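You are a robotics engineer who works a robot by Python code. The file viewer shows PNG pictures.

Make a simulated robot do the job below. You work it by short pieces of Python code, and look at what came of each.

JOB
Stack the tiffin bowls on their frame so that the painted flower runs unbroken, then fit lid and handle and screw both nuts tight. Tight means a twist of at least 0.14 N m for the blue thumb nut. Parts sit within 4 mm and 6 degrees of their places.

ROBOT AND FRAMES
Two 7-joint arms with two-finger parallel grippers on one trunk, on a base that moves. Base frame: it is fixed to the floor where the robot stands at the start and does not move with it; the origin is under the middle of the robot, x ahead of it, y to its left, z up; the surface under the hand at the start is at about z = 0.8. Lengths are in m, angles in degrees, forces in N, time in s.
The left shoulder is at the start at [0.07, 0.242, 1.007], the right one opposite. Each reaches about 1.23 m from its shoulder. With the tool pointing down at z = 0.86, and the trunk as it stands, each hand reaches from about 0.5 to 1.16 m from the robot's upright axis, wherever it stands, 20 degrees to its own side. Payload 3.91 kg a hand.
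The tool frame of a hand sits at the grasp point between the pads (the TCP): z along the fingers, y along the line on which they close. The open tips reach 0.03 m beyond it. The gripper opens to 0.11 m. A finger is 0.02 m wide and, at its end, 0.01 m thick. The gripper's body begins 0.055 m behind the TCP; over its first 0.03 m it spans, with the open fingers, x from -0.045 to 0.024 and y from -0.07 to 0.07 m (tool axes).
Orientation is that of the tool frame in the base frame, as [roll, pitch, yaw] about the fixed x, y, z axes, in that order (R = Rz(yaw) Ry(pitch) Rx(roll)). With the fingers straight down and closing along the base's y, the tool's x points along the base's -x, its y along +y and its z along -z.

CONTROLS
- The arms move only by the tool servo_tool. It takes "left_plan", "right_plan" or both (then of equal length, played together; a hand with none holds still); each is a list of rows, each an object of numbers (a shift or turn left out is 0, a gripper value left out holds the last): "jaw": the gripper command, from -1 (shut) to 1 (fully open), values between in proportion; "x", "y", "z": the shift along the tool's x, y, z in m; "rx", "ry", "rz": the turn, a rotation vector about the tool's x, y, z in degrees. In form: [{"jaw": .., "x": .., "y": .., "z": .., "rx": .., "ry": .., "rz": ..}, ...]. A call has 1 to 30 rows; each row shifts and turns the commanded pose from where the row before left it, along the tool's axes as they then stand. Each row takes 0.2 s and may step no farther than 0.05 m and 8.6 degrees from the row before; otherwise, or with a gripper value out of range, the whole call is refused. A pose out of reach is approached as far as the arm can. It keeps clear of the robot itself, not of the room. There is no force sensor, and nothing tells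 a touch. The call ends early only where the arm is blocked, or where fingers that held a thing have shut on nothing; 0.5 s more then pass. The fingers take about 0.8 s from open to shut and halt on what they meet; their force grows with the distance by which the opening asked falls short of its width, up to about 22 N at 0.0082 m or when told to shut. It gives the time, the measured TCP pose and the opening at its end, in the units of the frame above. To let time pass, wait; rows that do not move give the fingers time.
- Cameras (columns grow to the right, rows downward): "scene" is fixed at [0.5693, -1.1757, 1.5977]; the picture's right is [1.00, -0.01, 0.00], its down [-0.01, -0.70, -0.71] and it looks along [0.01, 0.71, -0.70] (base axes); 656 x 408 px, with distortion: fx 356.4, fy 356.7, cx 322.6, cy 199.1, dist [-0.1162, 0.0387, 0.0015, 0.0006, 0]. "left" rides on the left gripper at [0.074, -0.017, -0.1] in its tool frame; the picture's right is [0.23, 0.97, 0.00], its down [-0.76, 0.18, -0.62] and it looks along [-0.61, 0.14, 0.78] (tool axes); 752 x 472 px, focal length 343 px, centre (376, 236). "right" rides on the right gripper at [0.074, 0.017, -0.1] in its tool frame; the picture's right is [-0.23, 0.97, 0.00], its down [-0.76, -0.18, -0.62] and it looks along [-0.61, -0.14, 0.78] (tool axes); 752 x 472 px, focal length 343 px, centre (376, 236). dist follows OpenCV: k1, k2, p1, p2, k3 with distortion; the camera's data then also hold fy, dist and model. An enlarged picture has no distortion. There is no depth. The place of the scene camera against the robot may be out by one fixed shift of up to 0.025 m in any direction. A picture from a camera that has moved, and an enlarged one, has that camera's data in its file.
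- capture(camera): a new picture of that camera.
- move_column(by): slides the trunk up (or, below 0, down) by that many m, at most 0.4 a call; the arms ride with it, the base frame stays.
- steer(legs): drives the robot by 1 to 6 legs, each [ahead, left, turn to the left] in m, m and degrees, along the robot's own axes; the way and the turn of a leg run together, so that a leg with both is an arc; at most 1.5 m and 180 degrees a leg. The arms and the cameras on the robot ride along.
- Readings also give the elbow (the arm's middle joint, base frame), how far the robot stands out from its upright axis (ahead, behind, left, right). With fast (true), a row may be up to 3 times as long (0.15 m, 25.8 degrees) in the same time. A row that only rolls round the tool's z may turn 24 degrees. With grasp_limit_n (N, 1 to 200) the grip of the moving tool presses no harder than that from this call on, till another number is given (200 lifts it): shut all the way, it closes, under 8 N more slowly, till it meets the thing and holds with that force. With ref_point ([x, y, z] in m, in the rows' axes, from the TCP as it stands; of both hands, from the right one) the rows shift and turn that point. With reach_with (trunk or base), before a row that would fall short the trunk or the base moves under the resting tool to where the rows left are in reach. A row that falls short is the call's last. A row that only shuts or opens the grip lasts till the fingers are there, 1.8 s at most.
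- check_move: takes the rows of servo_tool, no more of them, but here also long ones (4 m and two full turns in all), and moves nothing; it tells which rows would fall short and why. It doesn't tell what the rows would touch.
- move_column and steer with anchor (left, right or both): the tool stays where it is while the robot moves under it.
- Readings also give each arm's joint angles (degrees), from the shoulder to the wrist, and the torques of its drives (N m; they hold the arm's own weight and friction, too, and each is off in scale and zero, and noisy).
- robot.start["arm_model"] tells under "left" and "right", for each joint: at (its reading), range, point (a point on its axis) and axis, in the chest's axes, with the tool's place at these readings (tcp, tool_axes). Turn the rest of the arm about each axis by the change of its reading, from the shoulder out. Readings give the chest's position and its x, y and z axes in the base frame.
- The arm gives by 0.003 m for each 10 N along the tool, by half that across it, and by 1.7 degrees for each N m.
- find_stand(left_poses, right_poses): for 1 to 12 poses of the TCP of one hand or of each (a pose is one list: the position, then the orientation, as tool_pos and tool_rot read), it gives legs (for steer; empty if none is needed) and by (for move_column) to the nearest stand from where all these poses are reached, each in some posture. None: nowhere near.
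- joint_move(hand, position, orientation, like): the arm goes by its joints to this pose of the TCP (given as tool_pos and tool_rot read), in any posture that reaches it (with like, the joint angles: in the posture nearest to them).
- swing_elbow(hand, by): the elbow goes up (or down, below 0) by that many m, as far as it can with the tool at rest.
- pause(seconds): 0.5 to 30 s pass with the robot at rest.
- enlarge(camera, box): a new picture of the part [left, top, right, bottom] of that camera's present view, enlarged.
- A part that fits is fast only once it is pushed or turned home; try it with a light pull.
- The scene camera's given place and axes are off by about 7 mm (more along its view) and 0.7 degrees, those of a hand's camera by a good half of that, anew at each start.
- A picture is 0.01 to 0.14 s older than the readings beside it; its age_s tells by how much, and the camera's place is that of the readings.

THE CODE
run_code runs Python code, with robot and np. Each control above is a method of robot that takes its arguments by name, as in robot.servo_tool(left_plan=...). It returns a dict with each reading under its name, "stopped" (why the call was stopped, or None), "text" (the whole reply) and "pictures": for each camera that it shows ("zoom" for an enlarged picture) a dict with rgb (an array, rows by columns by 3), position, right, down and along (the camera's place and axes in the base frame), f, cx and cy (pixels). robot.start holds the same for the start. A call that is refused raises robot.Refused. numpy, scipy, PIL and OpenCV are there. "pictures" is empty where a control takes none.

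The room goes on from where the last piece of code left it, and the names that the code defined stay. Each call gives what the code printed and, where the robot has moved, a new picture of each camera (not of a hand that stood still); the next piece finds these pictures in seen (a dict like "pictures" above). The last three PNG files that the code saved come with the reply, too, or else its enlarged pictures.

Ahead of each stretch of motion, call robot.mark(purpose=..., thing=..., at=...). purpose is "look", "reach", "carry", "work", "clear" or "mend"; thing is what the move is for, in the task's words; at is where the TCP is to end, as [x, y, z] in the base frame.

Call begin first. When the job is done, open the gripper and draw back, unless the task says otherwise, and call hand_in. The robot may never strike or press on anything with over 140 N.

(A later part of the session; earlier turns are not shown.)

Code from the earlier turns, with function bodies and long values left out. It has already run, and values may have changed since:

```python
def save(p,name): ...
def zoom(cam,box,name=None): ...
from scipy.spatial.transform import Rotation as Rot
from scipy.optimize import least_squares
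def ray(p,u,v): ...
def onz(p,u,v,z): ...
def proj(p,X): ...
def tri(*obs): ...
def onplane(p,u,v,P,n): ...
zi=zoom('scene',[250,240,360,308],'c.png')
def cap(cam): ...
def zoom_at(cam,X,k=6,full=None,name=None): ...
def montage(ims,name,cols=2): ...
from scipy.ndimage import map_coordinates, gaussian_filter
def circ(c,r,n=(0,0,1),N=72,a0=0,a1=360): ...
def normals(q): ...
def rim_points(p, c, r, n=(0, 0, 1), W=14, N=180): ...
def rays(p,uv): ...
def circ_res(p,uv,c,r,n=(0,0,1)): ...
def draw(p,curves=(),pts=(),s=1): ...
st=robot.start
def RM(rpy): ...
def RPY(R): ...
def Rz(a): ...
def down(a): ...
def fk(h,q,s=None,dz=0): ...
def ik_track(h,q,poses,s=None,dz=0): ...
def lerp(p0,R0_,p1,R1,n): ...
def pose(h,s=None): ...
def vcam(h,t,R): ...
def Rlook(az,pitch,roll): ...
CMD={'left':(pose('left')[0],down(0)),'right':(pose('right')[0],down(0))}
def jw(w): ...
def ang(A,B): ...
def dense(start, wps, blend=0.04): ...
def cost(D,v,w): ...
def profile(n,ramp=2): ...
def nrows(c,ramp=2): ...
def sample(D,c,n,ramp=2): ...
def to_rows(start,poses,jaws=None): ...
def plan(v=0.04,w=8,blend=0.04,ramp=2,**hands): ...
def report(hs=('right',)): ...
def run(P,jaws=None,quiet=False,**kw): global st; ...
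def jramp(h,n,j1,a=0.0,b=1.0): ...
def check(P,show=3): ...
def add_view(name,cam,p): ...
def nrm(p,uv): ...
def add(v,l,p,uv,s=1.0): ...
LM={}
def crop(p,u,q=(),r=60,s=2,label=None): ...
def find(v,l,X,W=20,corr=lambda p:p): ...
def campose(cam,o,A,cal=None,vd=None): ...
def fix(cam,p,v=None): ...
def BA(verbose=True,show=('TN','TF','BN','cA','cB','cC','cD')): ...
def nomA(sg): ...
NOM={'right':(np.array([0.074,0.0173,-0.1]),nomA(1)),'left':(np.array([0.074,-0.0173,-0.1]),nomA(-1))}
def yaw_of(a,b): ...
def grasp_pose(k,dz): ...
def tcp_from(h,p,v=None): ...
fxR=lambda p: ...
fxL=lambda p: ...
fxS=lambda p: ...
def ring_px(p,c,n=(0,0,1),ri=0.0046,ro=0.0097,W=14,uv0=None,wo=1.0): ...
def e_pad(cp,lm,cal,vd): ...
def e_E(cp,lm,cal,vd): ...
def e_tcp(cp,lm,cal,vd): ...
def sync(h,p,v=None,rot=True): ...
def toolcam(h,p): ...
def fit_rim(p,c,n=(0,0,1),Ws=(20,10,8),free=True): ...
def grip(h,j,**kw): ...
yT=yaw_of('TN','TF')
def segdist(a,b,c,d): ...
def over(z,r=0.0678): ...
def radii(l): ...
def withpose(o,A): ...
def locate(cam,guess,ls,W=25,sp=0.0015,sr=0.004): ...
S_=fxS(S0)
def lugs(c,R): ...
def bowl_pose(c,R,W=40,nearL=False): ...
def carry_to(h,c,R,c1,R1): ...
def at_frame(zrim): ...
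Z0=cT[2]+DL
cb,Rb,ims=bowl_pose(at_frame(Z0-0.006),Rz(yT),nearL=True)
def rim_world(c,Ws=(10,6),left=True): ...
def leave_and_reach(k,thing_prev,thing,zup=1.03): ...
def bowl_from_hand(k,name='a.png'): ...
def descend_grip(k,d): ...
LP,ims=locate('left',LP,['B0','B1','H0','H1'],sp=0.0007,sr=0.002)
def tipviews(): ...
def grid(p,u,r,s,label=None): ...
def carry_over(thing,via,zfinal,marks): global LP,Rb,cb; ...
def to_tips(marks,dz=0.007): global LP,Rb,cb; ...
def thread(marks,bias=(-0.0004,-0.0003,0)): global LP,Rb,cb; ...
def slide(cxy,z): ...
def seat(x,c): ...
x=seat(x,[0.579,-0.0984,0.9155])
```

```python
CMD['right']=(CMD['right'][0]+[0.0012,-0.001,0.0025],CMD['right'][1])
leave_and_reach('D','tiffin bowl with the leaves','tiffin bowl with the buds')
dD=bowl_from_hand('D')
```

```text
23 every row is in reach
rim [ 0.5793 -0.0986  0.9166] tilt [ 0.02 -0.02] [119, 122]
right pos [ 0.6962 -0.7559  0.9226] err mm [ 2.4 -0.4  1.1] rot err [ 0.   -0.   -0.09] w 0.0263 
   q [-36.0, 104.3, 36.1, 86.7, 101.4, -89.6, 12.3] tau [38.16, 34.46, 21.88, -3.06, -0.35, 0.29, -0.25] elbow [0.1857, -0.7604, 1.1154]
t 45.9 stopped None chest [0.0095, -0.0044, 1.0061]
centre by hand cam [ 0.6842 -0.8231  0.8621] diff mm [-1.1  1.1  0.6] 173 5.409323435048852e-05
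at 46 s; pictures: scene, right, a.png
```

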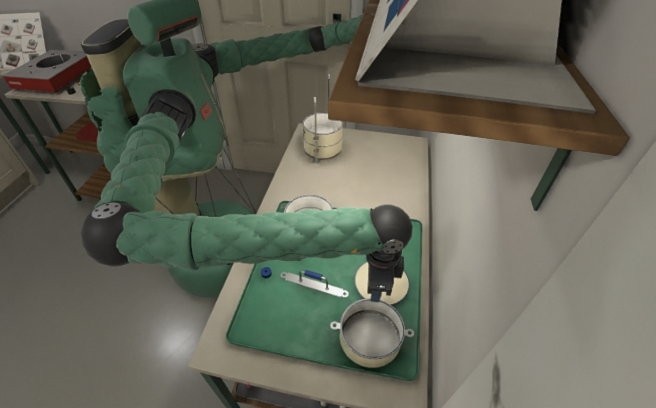

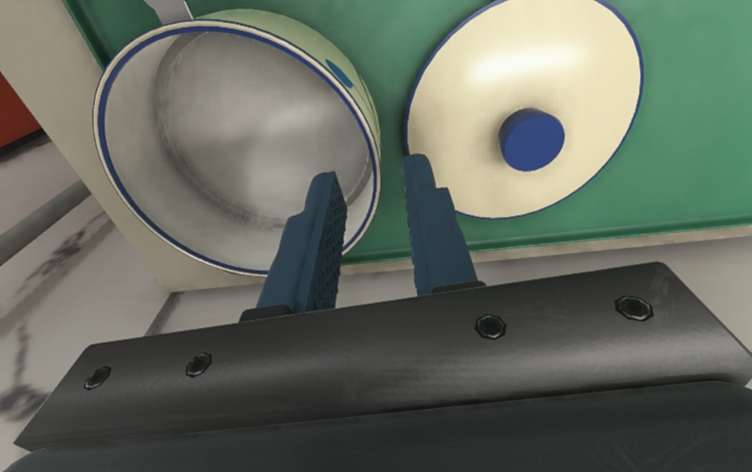

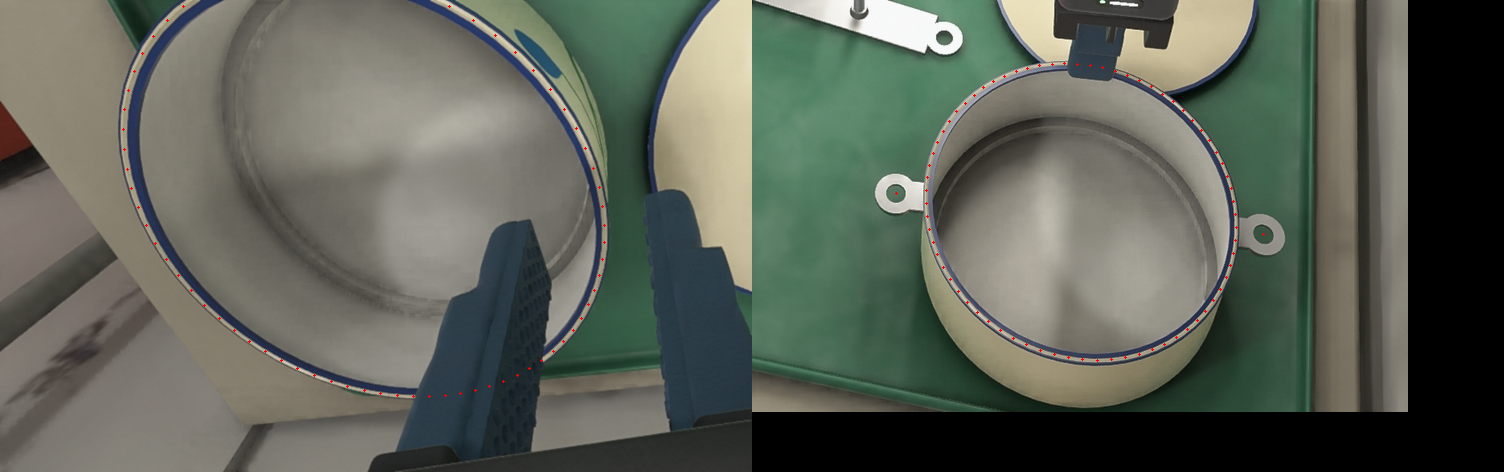

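```python
def worldcam(h,p,t,R):
    o,A=campose(h,*NOM[h]);return withpose(t+R@o,R@A)(p)
lidR=worldcam('right',zoom('right',[345,0,705,226]),CMD['right'][0]-dD,CMD['right'][1])
descend_grip('D',dD*0.7)
if st['right_width']<0.006 and st['right_width']>0.003:
    carry_over('tiffin bowl with the buds',(np.array([0.53,-0.31,1.13]),down(50)),0.962,['B0','B1','H0','H1','TF'])
```

```text
before [ 0.0017 -0.0693 -0.0052] 113 6.157371633372377e-05
right pos [ 0.6958 -0.7559  0.8556] err mm [2.1 0.6 0.1] rot err [ 0.01  0.1  -0.09] w 0.004 
   q [-39.5, 103.7, 33.8, 87.9, 100.6, -83.7, 12.6] tau [37.46, 34.03, 21.82, -2.92, -0.32, 0.42, -0.34] elbow [0.1882, -0.7617, 1.0987]
t 48.1 stopped None chest [0.0095, -0.0044, 1.006]
after [ 0.0005 -0.0677 -0.0057] [-0.2771  0.0902] 92 2.4897968686467264e-05
23 every row is in reach
right pos [ 0.5148 -0.0758  1.1308] err mm [1.4 2.7 0.8] rot err [-0.26  0.18 -0.34] w 0.004 
   q [-34.6, 142.4, 68.6, 122.9, 133.6, -82.3, -0.1] tau [42.1, 8.97, 15.46, -11.65, -0.41, 0.32, -0.45] elbow [0.3363, -0.5436, 1.3704]
t 53.6 stopped None chest [0.0089, -0.0001, 1.0056]
left cam shift [-0.2  0.2  0.3] [-0.   -0.01  0.  ] res [0.  0.  0.2 0.2 0. ]
bowl [ 0.5786 -0.0948  1.1366] rot vs frame [ 0.07  0.2  -4.6 ] res [-5.7 -5.9  0.2 31. ] [148, 54]
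near lug-tip mm [-6.4  4.3 64.3] far [ 6.2  0.2 64.4]
at 54 s; pictures: scene, right, a.png, b.png
```

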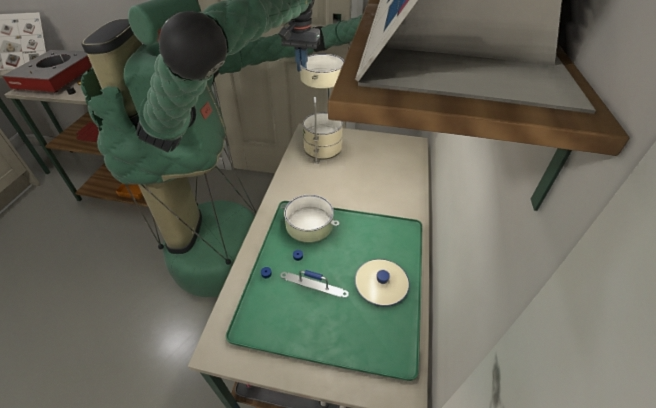

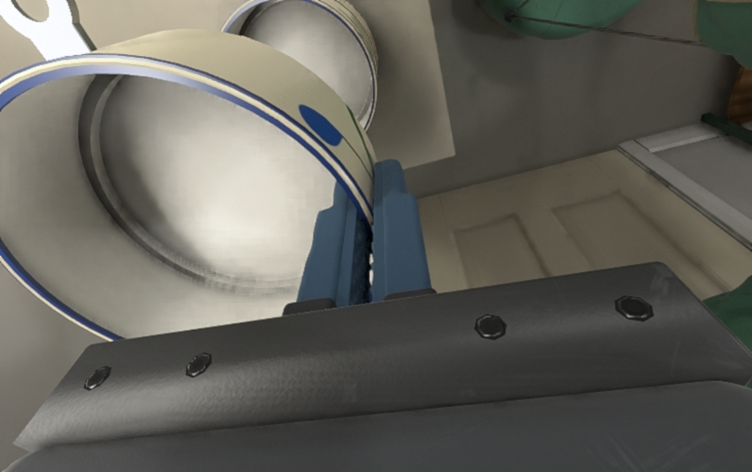

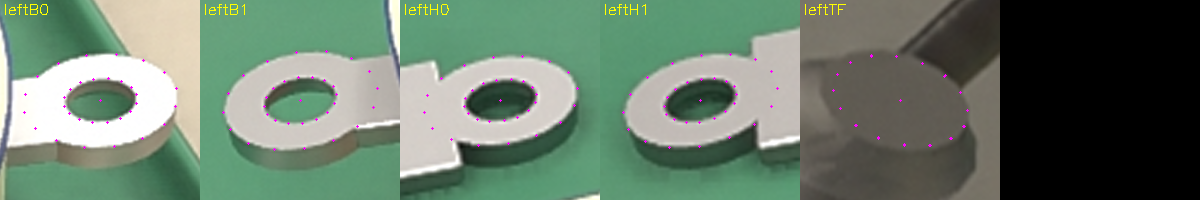

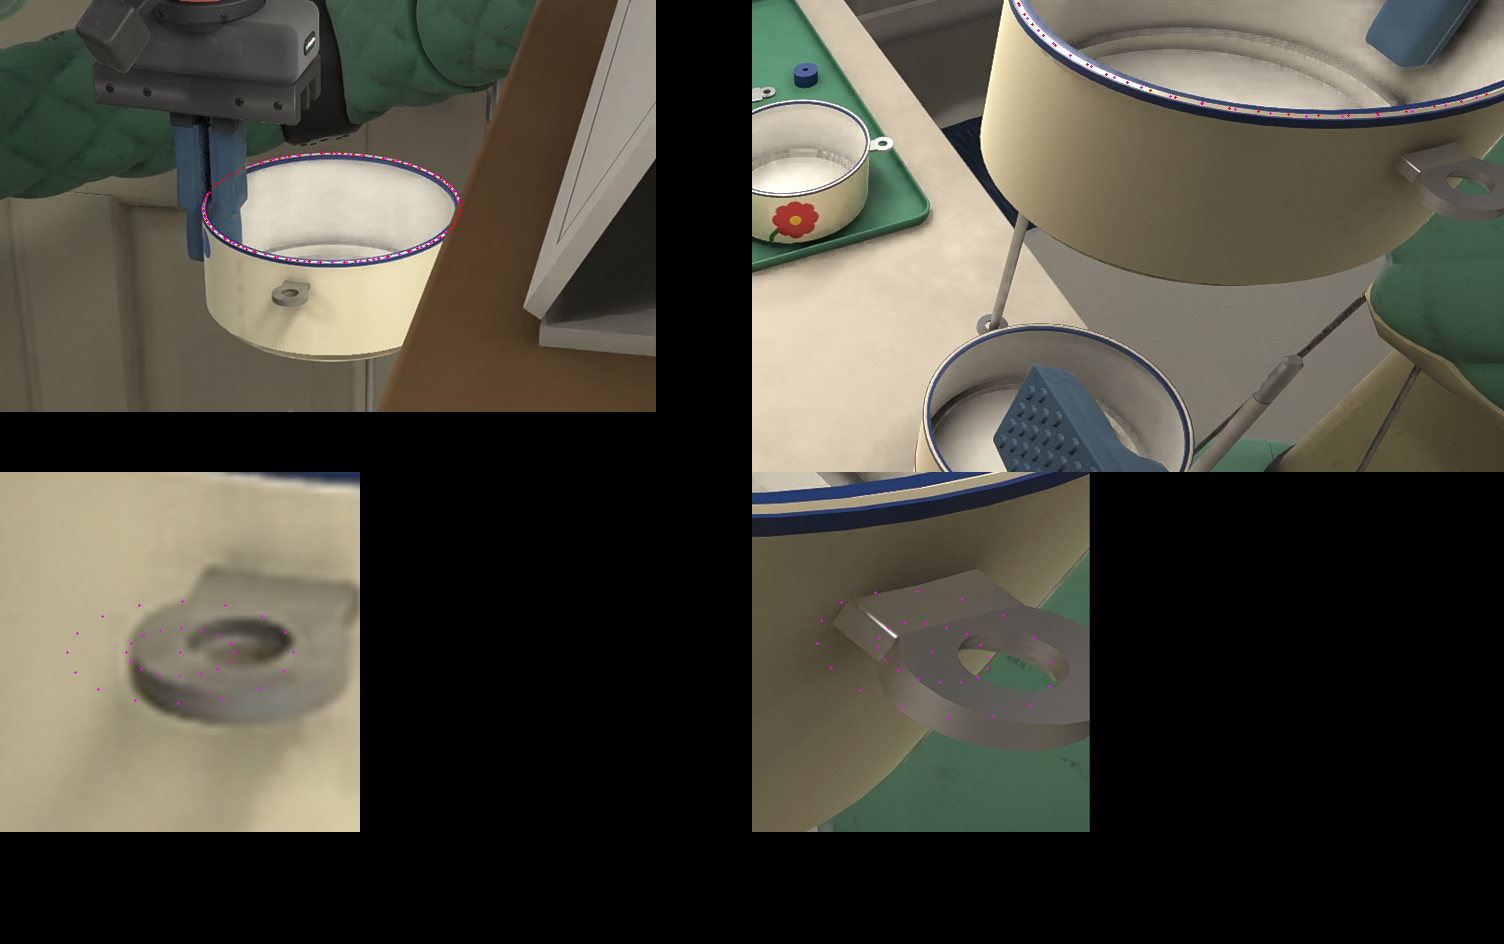

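```python
cb,Rb,ims=bowl_pose(cb,Rz(yT),W=32);montage(ims[2:],'b.png')
```

```text
bowl [ 0.5785 -0.0943  1.1364] rot vs frame [0.07 0.13 0.66] res [-0.2 -0.2 -0.  -0.4] [148, 54]
near lug-tip mm [ 0.7  2.5 64.2] far [-1.1  3.  64.3]
at 54 s; pictures: b.png
```

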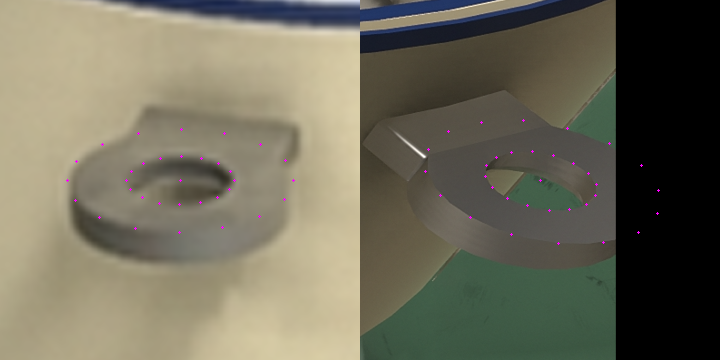

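```python
to_tips(['B0','B1','H0','H1'],0.006)
```

```text
right pos [ 0.5144 -0.0794  1.072 ] err mm [0.6 1.1 0. ] rot err [-0.11  0.27 -0.09] w 0.004 
   q [-36.7, 142.2, 65.2, 126.9, 129.7, -77.1, 1.8] tau [43.84, 8.5, 16.39, -10.71, -0.41, 0.28, -0.29] elbow [0.349, -0.5476, 1.3547]
t 55.3 stopped None chest [0.0091, -0.0002, 1.0056]
left cam shift [ 0.  -0.2 -0. ] [ 0.01 -0.01  0.  ] res [0.2 0.1 0.1 0.2]
bowl [ 0.5794 -0.0996  1.0779] rot vs frame [0.11 0.46 0.24] res [-0.4 -0.4 -0.8 -2.1 -2.3 -0.2] [111, 151]
near lug-tip mm [ 1.  -2.6  5.7] far [ 0.3 -2.5  5.7]
at 55 s; pictures: scene, right, b.png
```

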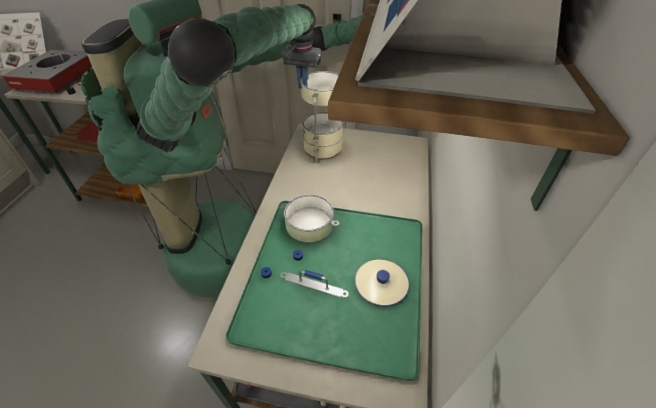

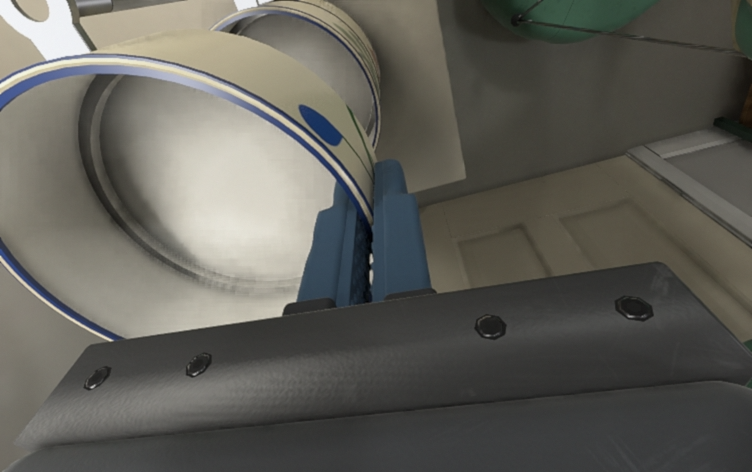

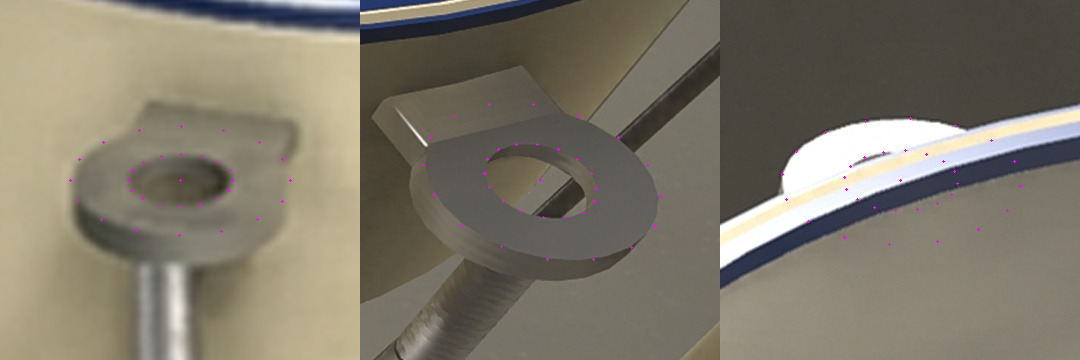

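```python
def thread(marks,bias=(-0.0004,-0.0003,0)):
    global LP,cb,Rb
    e=Rot.from_matrix(Rb@Rz(yT).T).as_rotvec();Rb_=Rot.from_rotvec(e*0.6).as_matrix()@Rz(yT)
    ws=[carry_to('right',cb,Rb_,at_frame(Z0+d)+bias,Rz(yT)) for d in(0.0056,0.0045,0.002,-0.001,-0.004,-0.006)]
    run({'right':ws})
    LP,ims=locate('left',LP,marks,sp=0.0007,sr=0.002)
    cb,Rb,ims=bowl_pose(at_frame(Z0-0.006),Rz(yT),nearL=True);montage(ims[2:],'b.png',3)
thread(['B0','B1','H0','H1'],(0,-0.0006,0))
```

```text
right pos [ 0.514  -0.0766  1.0611] err mm [0.9 1.8 1.1] rot err [ 0.03  0.1  -0.04] w 0.004 
   q [-37.6, 142.4, 65.3, 127.8, 128.2, -76.1, 3.0] tau [44.5, 8.18, 16.47, -9.08, -0.39, 0.29, -0.27] elbow [0.3551, -0.5462, 1.3498]
t 56.8 stopped None chest [0.0097, 0.0001, 1.0057]
left cam shift [ 0.1 -0.2 -0.1] [ 0.01 -0.    0.  ] res [0.2 0.1 0.1 0.3]
bowl [ 0.5785 -0.0971  1.0671] rot vs frame [0.23 0.01 0.35] res [-0.3 -0.4 -1.1 -2.8 -4.6 -0.1] [109, 154]
near lug-tip mm [ 0.3 -0.1 -5.5] far [-0.7  0.1 -4.8]
at 57 s; pictures: scene, right, b.png
```

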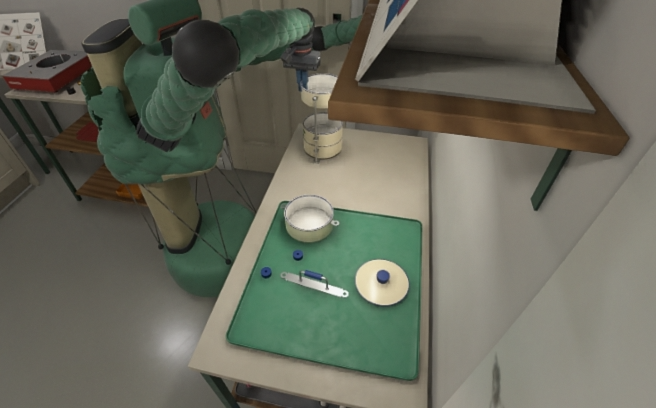

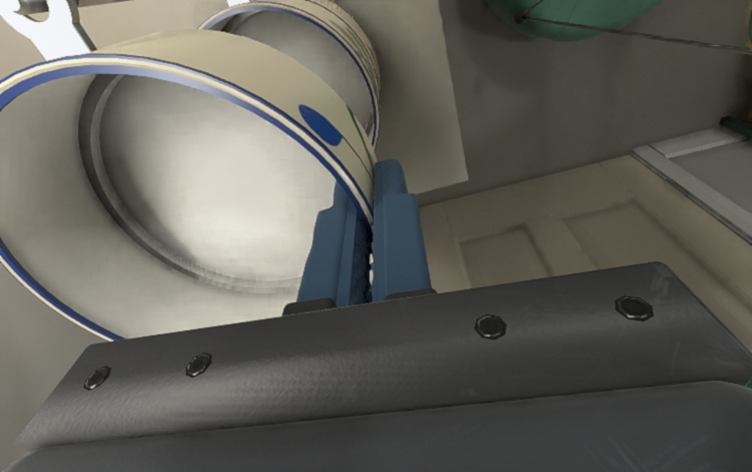

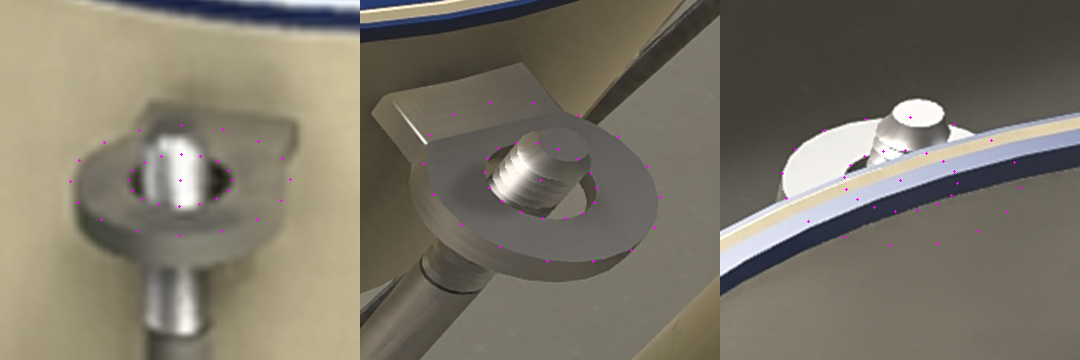

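```python
x=slide([0.5789,-0.0975],0.978)
if np.linalg.norm(x[:3]-[0.5792,-0.0984,0.978])<0.0025:
    x=seat(x,[0.5791,-0.0984,0.9672])
```

```text
right pos [ 0.5149 -0.0777  0.971 ] err mm [1.3 0.9 0.2] rot err [0.15 0.11 0.13] w 0.004 
   q [-42.0, 143.8, 60.3, 132.4, 120.2, -68.3, 6.9] tau [46.78, 7.88, 16.76, -8.28, -0.28, 0.41, -0.28] elbow [0.3905, -0.5367, 1.3344]
t 58.8 stopped None chest [0.0102, 0.0016, 1.0058]
rim [ 0.5779 -0.0977  0.977 ] tilt [ 0.06 -0.25] [84, 128]
right pos [ 0.5163 -0.0776  0.9624] err mm [1.5 1.8 1.4] rot err [-0.   -0.05  0.13] w 0.004 
   q [-42.5, 144.1, 59.5, 132.6, 119.1, -67.6, 7.2] tau [43.49, 7.36, 13.76, -7.99, -0.4, 0.28, -0.39] elbow [0.3929, -0.5332, 1.3287]
t 59.7 stopped None chest [0.0099, 0.0016, 1.0059]
rim [ 0.58   -0.0987  0.968 ] tilt [-0.17 -0.26] [84, 131]
at 60 s; pictures: scene, right, a.png
```

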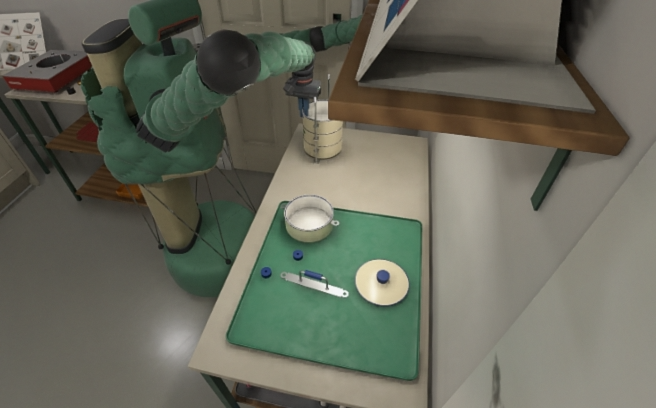

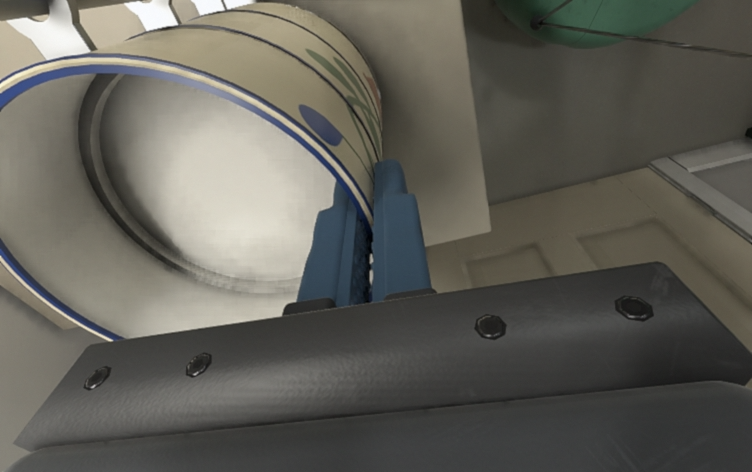

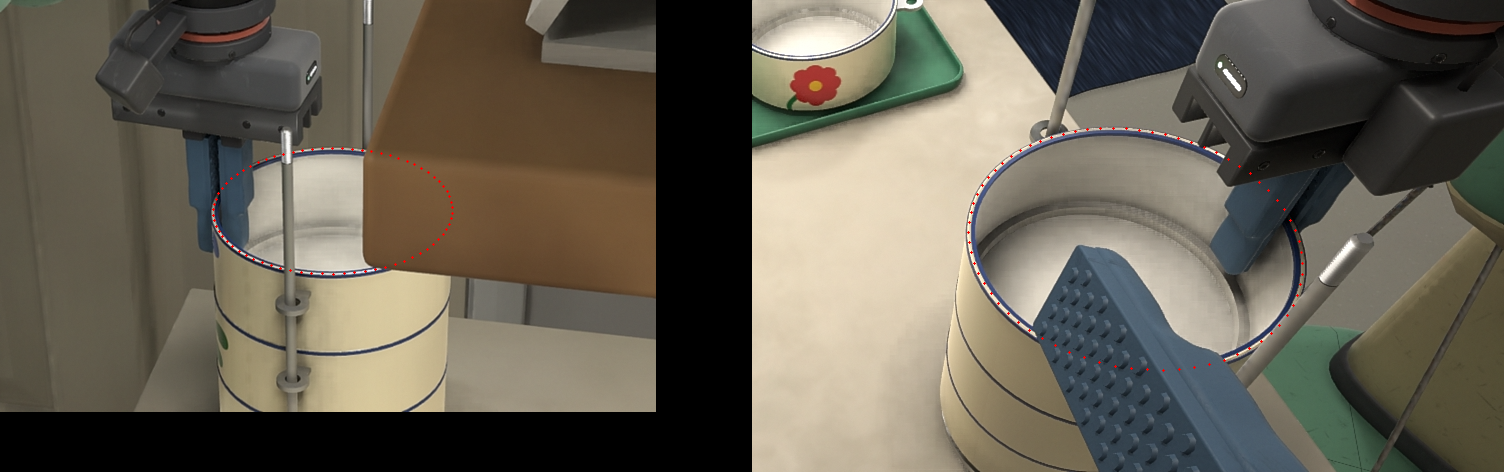

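```python
leave_and_reach('B','tiffin bowl with the buds','tiffin bowl with the red bloom',zup=1.045)
dB=bowl_from_hand('B')
```

```text
19 every row is in reach
rim [ 0.5798 -0.0984  0.9675] tilt [ 0.04 -0.03] [84, 139]
right pos [ 0.5667 -0.4141  0.9221] err mm [ 0.2 -1.1  0.6] rot err [ 0.17  0.14 -0.04] w 0.0263 
   q [-28.4, 108.8, 34.4, 127.5, 105.7, -83.4, 70.4] tau [31.56, 27.88, 19.94, -3.66, -0.38, 0.28, -0.38] elbow [0.1898, -0.7468, 1.1615]
t 65.0 stopped None chest [0.0083, -0.002, 1.0055]
centre by hand cam [ 0.5388 -0.4756  0.8615] diff mm [0.4 0.7 0. ] 177 5.464085418155351e-05
at 65 s; pictures: scene, right, a.png
```

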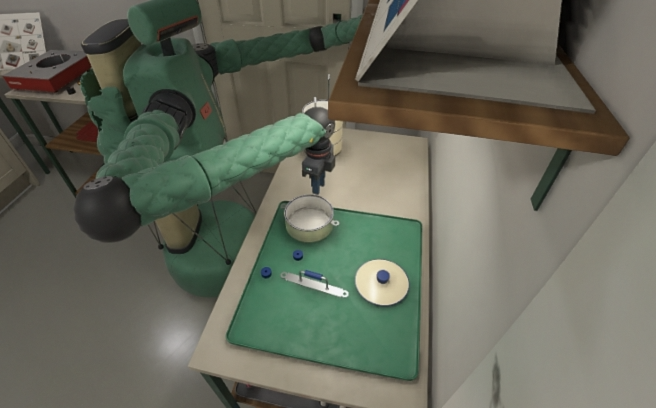

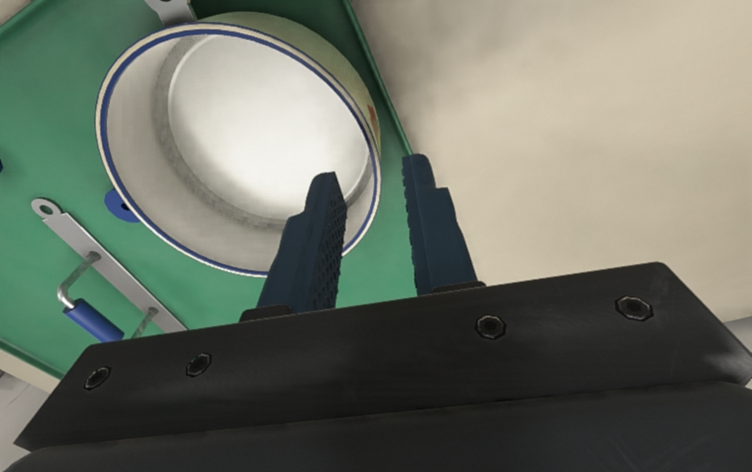

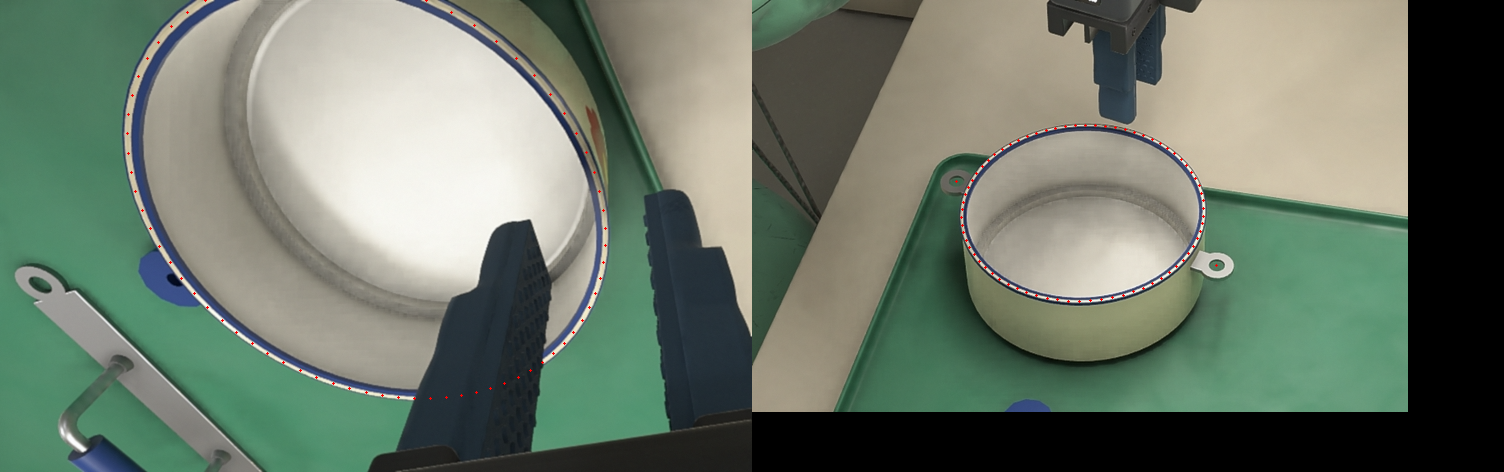

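```python
descend_grip('B',dB*0.6)
if 0.003<st['right_width']<0.006:
    carry_over('tiffin bowl with the red bloom',(np.array([0.53,-0.30,1.13]),down(42)),1.013,['H0','H1','N1','N2','TF'])
    cb,Rb,ims=bowl_pose(cb,Rz(yT),W=32);montage(ims[2:],'b.png')
```

```text
before [-0.0007 -0.0692 -0.0058] 111 6.309202811924375e-05
right pos [ 0.5659 -0.4136  0.8565] err mm [-0.2  0.4  1. ] rot err [0.12 0.27 0.06] w 0.0044 
   q [-33.4, 108.6, 31.8, 128.8, 100.2, -77.9, 71.6] tau [30.29, 26.29, 19.24, -2.84, -0.08, 0.64, -0.34] elbow [0.1991, -0.7456, 1.1474]
t 67.3 stopped None chest [0.0082, -0.002, 1.0055]
after [ 0.0004 -0.068  -0.0055] [-0.3756 -0.1028] 93 3.2931228958643644e-05
19 every row is in reach
right pos [ 0.5142 -0.0766  1.1301] err mm [0.8 1.9 0.1] rot err [ 0.18  0.26 -0.04] w 0.0044 
   q [-34.1, 142.3, 67.8, 123.0, 134.0, -81.8, -1.0] tau [41.8, 7.93, 16.29, -11.08, -0.36, 0.25, -0.29] elbow [0.333, -0.5435, 1.3702]
t 71.7 stopped None chest [0.0093, -0.0, 1.006]
left cam shift [0.1 0.3 0. ] [-0.03 -0.   -0.02] res [0.1 0.2 0.6 0.1 0. ]
bowl [ 0.5794 -0.0963  1.1352] rot vs frame [ 0.43  0.36 -0.51] res [-0.3 -0.4 -0.  -0.4] [143, 56]
near lug-tip mm [-0.   1.1 62.6] far [ 1.4  0.6 63.5]
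bowl [ 0.5794 -0.0963  1.1353] rot vs frame [ 0.41  0.38 -0.53] res [-0.3 -0.2 -0.  -0.3] [143, 56]
near lug-tip mm [-0.   1.1 62.6] far [ 1.4  0.6 63.5]
at 72 s; pictures: scene, right, a.png, b.png
```

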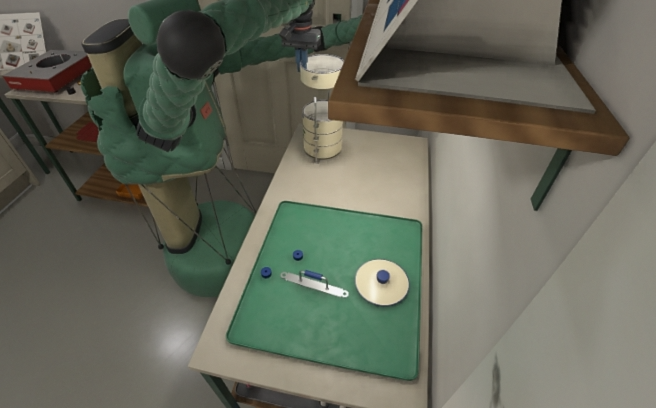

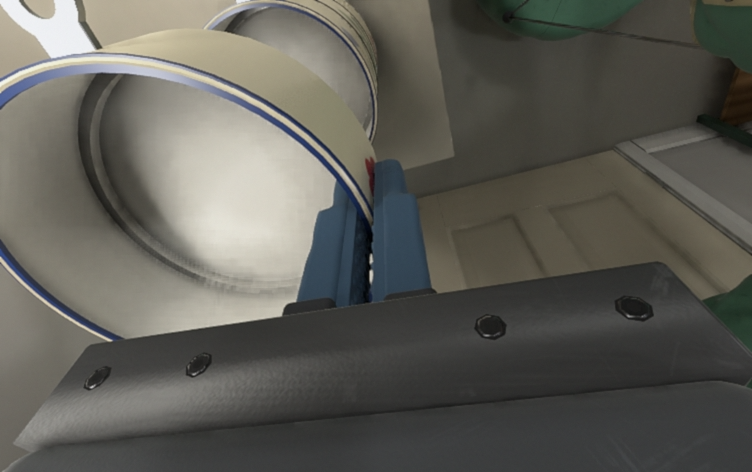

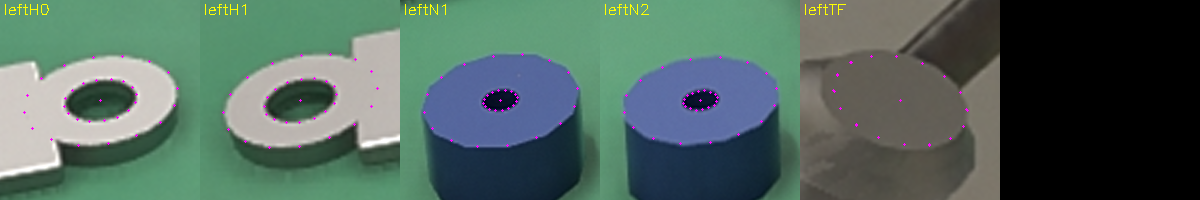

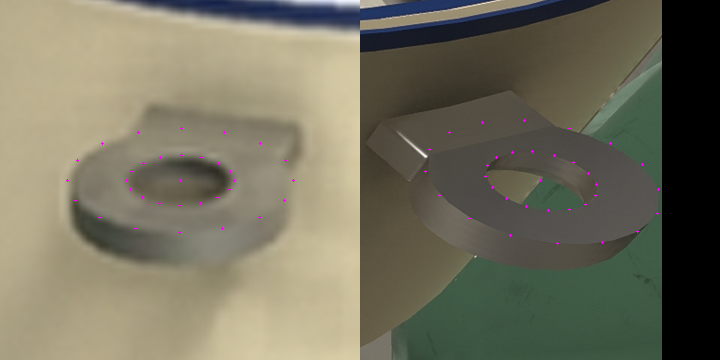

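```python
cb=cb-[0,0.0008,0]
to_tips(['H0','H1','N1','N2'],0.006)
```

```text
right pos [ 0.5129 -0.0782  1.0728] err mm [0.4 1.  0.1] rot err [-0.03 -0.03 -0.08] w 0.0044 
   q [-36.7, 142.4, 65.6, 127.2, 129.3, -77.2, 1.2] tau [44.12, 7.82, 16.39, -11.0, -0.42, 0.11, -0.36] elbow [0.3492, -0.5474, 1.3597]
t 73.5 stopped None chest [0.0094, -0.0, 1.0061]
left cam shift [ 0.1 -0.1 -0. ] [ 0.01  0.   -0.  ] res [0.1 0.3 0.6 0.2]
bowl [ 0.5773 -0.0961  1.0786] rot vs frame [-0.   -0.03  0.09] res [-0.3 -0.2 -0.6 -2.3 -1.4 -0.4] [115, 146]
near lug-tip mm [-1.2  1.   6.4] far [-1.5  1.   6.5]
at 74 s; pictures: scene, right, b.png
```

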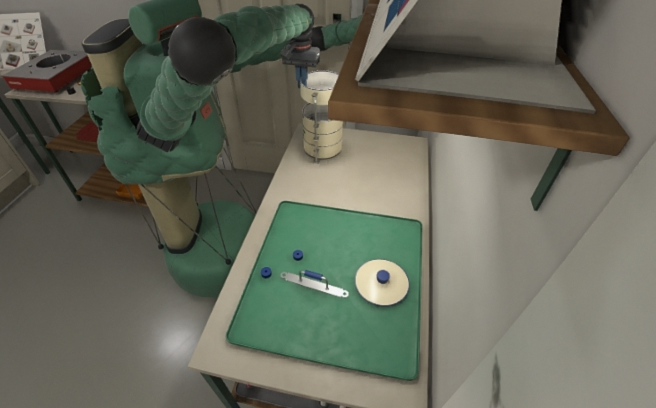

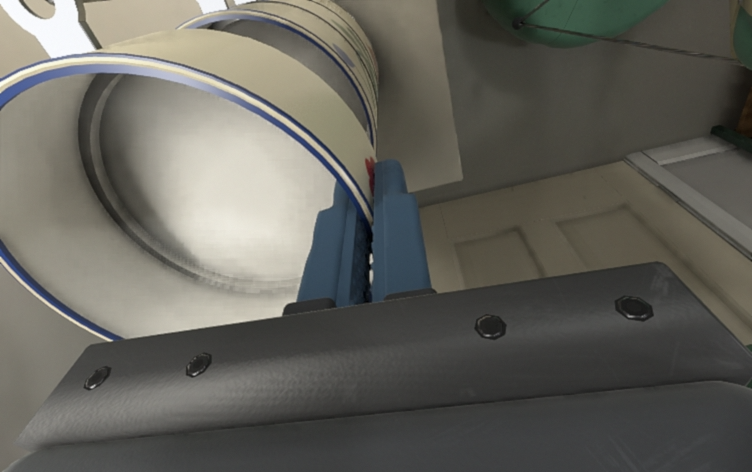

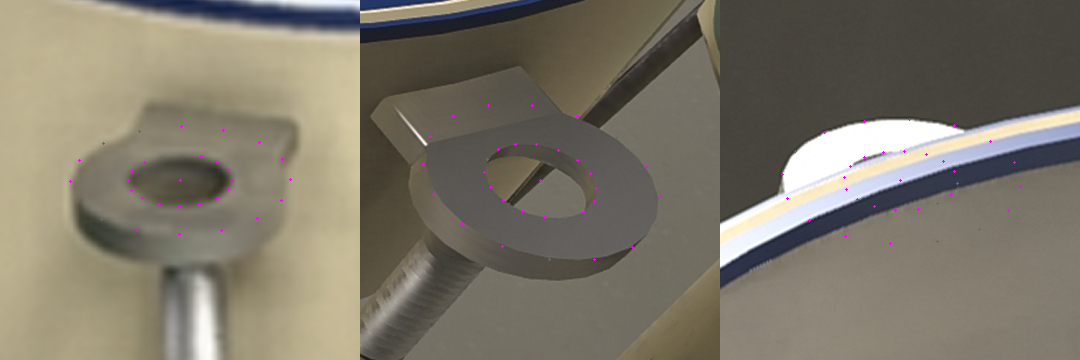

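```python
thread(['H0','H1','N1','N2'],(-0.0004,0,0))
```

```text
right pos [ 0.5146 -0.0784  1.0612] err mm [1.1 1.7 0.9] rot err [-0.04 -0.05 -0.12] w 0.0044 
   q [-37.3, 142.7, 64.9, 127.7, 128.3, -76.1, 1.6] tau [45.47, 7.85, 16.05, -10.78, -0.61, 0.59, -0.38] elbow [0.3561, -0.5424, 1.3558]
t 75.2 stopped None chest [0.0093, -0.0, 1.0062]
left cam shift [ 0.  -0.1 -0.1] [-0. -0. -0.] res [0.1 0.4 0.6 0.1]
bowl [ 0.5798 -0.0964  1.067 ] rot vs frame [ 0.01 -0.08  0.12] res [-0.4  0.1 -0.6 -2.7 -2.5 -0.7] [109, 153]
near lug-tip mm [ 1.3  0.6 -5.3] far [ 0.9  0.7 -5.1]
at 75 s; pictures: scene, right, b.png
```

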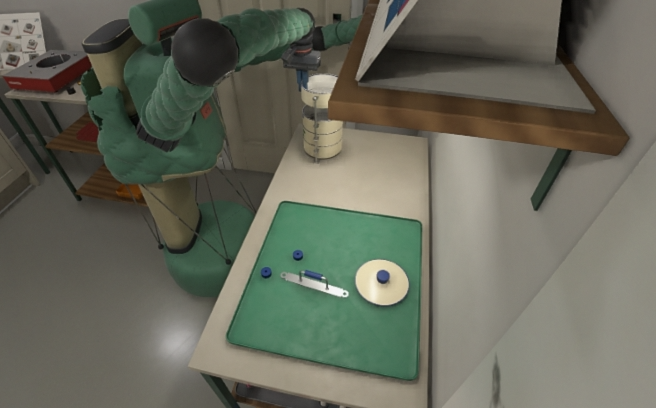

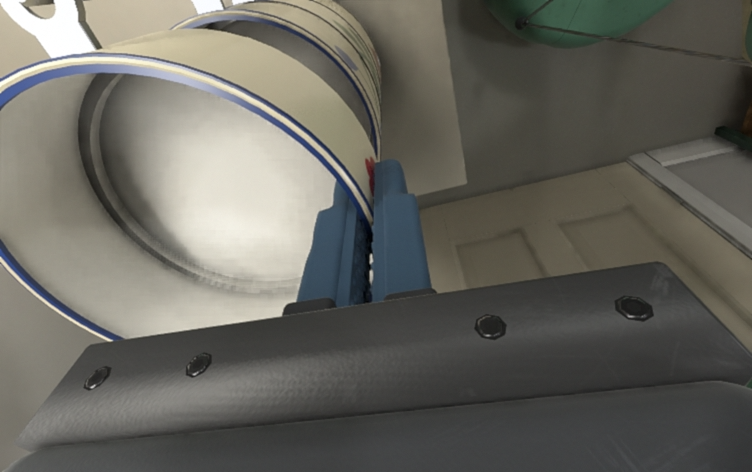

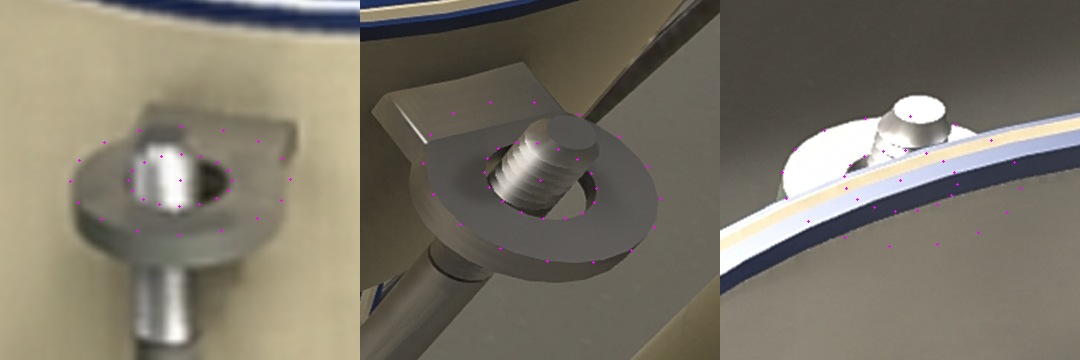

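```python
run(plan(v=0.009,ramp=3,right=[carry_to('right',cb,Rb,np.array([0.5795,-0.0976,1.0185]),Rb)]))
x,ims=rim_world(np.array([0.5795,-0.098,1.0185]));montage(ims,'a.png')
fx=withpose(*LP);Lf=fx(cap('left'))
lidS=fxS(zoom_at('scene',[0.727,-0.676,0.82],6,S_));lidL=fx(zoom_at('left',[0.727,-0.676,0.82],6,Lf));hL=fx(zoom_at('left',[0.54,-0.66,0.82],6,Lf))
montage([lidS,lidL,lidR,hL],'b.png')
```

```text
right pos [ 0.5137 -0.0776  1.0137] err mm [0.5 3.7 1.9] rot err [-0.04 -0.05 -0.02] w 0.0044 
   q [-39.8, 142.9, 62.7, 130.4, 124.0, -72.3, 3.6] tau [44.52, 7.44, 15.27, -8.66, -0.26, 0.33, -0.38] elbow [0.3757, -0.5439, 1.342]
t 77.1 stopped None chest [0.0094, 0.0003, 1.0058]
rim [ 0.5794 -0.0976  1.0195] tilt [-0.1   0.03] [92, 154]
at 77 s; pictures: scene, right, a.png, b.png
```

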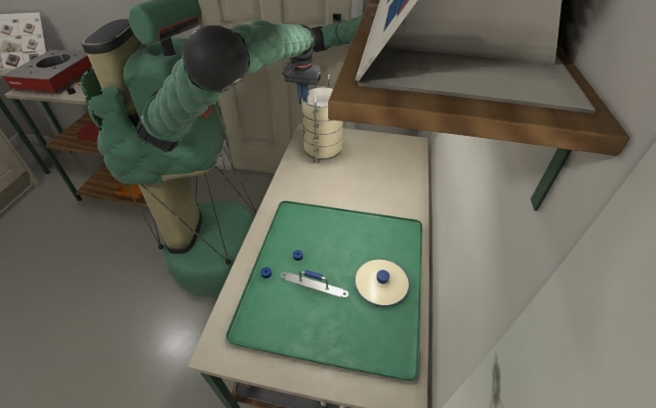

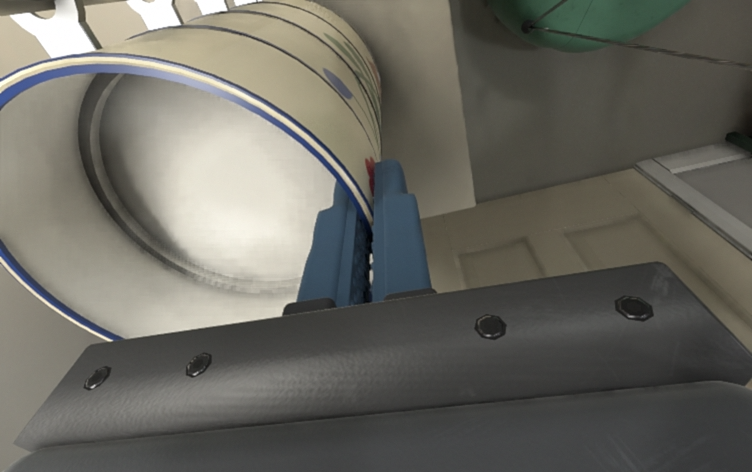

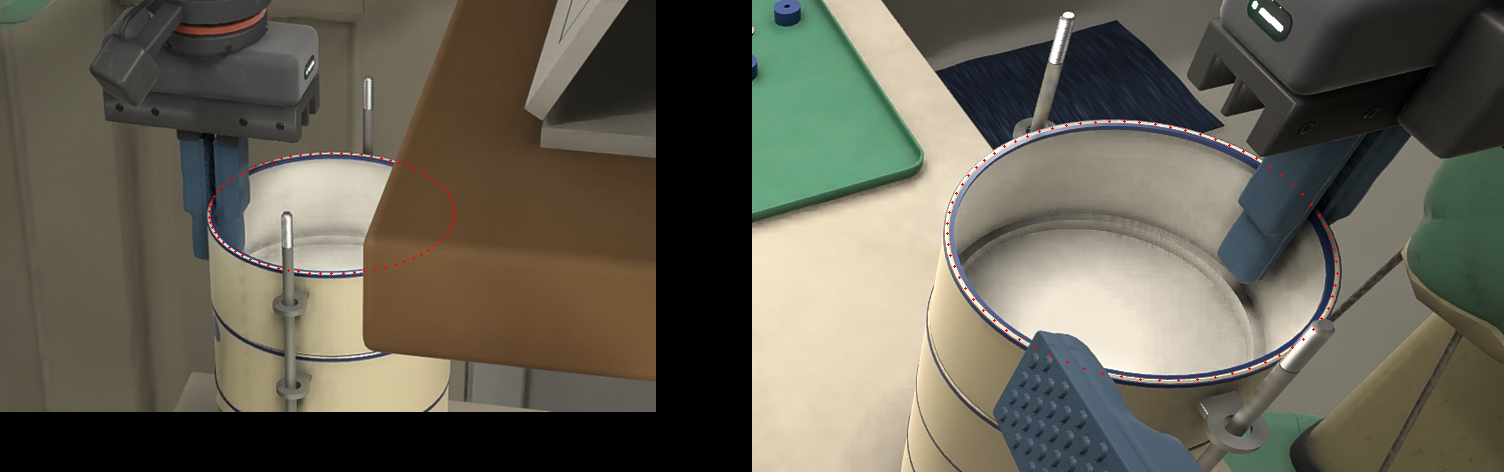

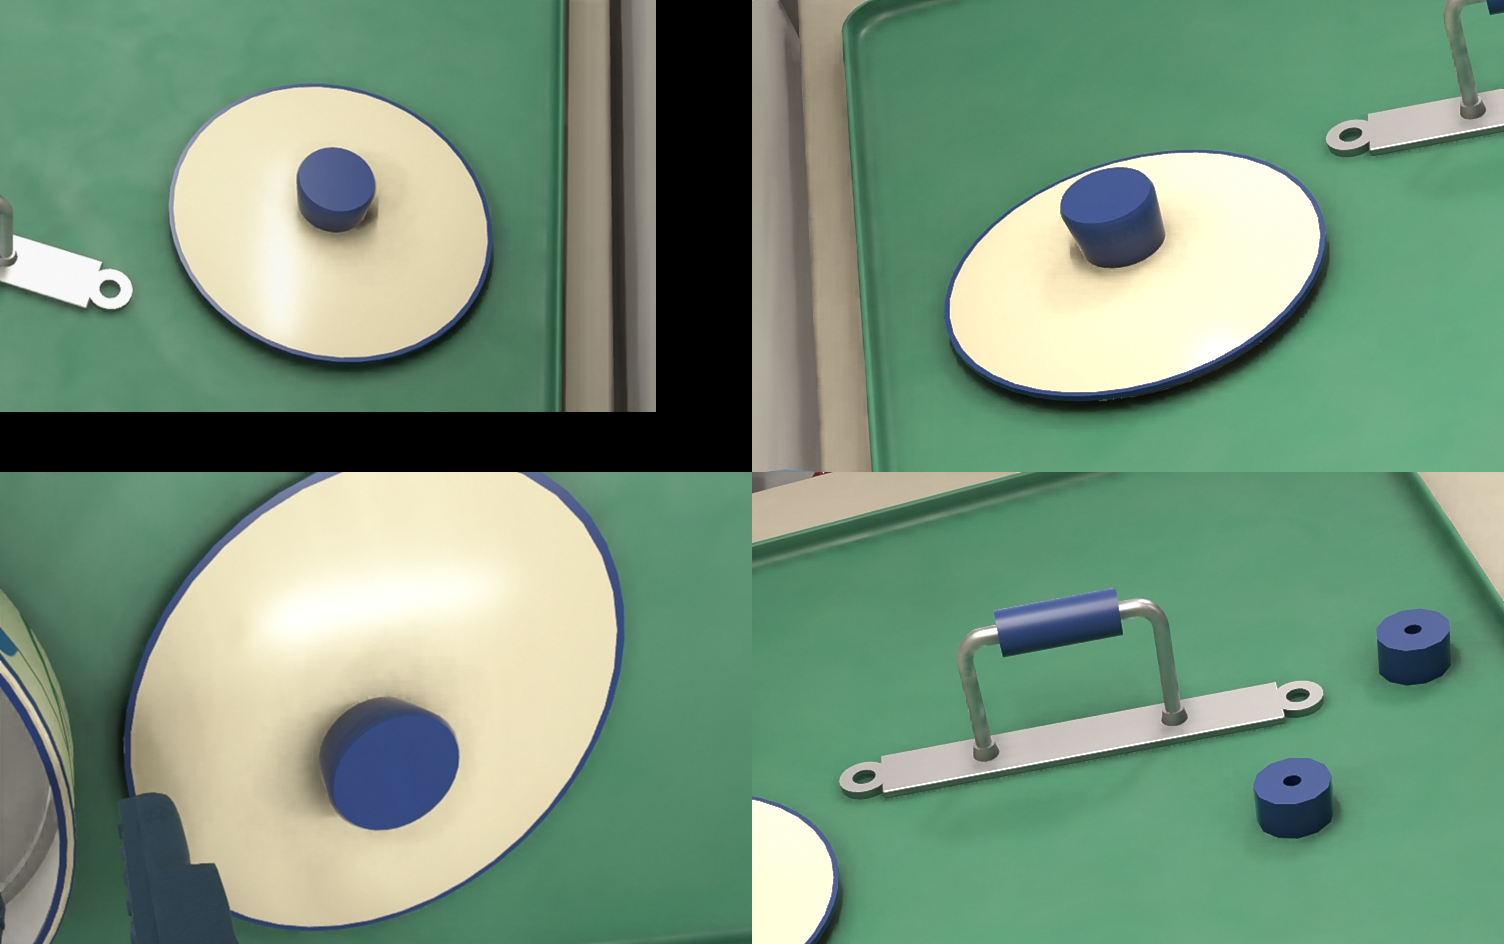

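```python
def edge_points(p,c,r,n=(0,0,1),W=10,N=120,sign=-1,th=12,blue=True):
    im=p['rgb'].astype(float);Rr=gaussian_filter(im[...,0],0.8);Bl=gaussian_filter(im[...,2]-im[...,0],0.6)
    X=circ(c,r,n,N);q=proj(p,X);nn=normals(q);nn*=np.sign(((q-proj(p,c))*nn).sum(1))[:,None];s=np.arange(-W,W+.01,0.25);out=[]
    for qi,ni in zip(q,nn):
        pts=qi+np.outer(s,ni)
        if pts.min()<1 or pts[:,0].max()>im.shape[1]-2 or pts[:,1].max()>im.shape[0]-2: continue
        g=sign*np.gradient(map_coordinates(Rr,pts[:,::-1].T,order=1))*4;i=g.argmax()
        if g[i]<th or i<4 or i>len(s)-5: continue
        wt=np.clip(g[i-4:i+5],0,None);u=qi+ni*(wt@s[i-4:i+5])/wt.sum()
        if blue and map_coordinates(Bl,(u-sign*ni*1.6)[::-1,None],order=1)[0]<8: continue
        out.append(u)
    return np.array(out).reshape(-1,2)
knob,e=tri((lidS,336,180),(lidL,356,195));print(knob,e,tri((lidS,336,180),(lidL,356,195),(lidR,395,298)))
c=np.r_[knob[:2],0.813];r=0.069
for W in(20,8,4):
    E=[(p,edge_points(p,c,r,W=W)) for p in(lidS,lidL)]
    f=least_squares(lambda x:np.concatenate([circ_res(p,a,x[:3],x[3]) for p,a in E]),np.r_[c,r],loss='cauchy',f_scale=0.0004);c,r=f.x[:3],f.x[3]
lid0,RL=c,r;print(lid0,RL,np.median(abs(f.fun)))
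ims=[draw(p,[circ(lid0,RL),circ(np.r_[lid0[:2],knob[2]],0.0165,N=24),circ(np.r_[lid0[:2],knob[2]-0.018],0.0165,N=24)]) for p in(lidS,lidL,lidR)]
gp,e=tri((hL,307,150.5),(fxS(zi),378,209));print('grip',gp,e,(LM['H0']+LM['H1'])/2)
ims.append(draw(hL,[circ(LM[l]-[0,0,d],0.0135,N=24) for l in('N1','N2') for d in(0,0.014)]+[circ(LM['H0']-[0,0,0.003],0.0097,N=24)]))
montage(ims,'a.png')
```

```text
[ 0.7289 -0.6754  0.8376] [0.0003, 0.0003] (array([ 0.7287, -0.675 ,  0.8375]), [0.0007, 0.0003, 0.0007])
[ 0.7294 -0.6751  0.8103] 0.06802033373225867 8.231832927181604e-05
grip [ 0.5539 -0.68    0.8482] [0.0001, 0.0001] [ 0.5539 -0.6802  0.8065]
at 77 s; pictures: a.png
```

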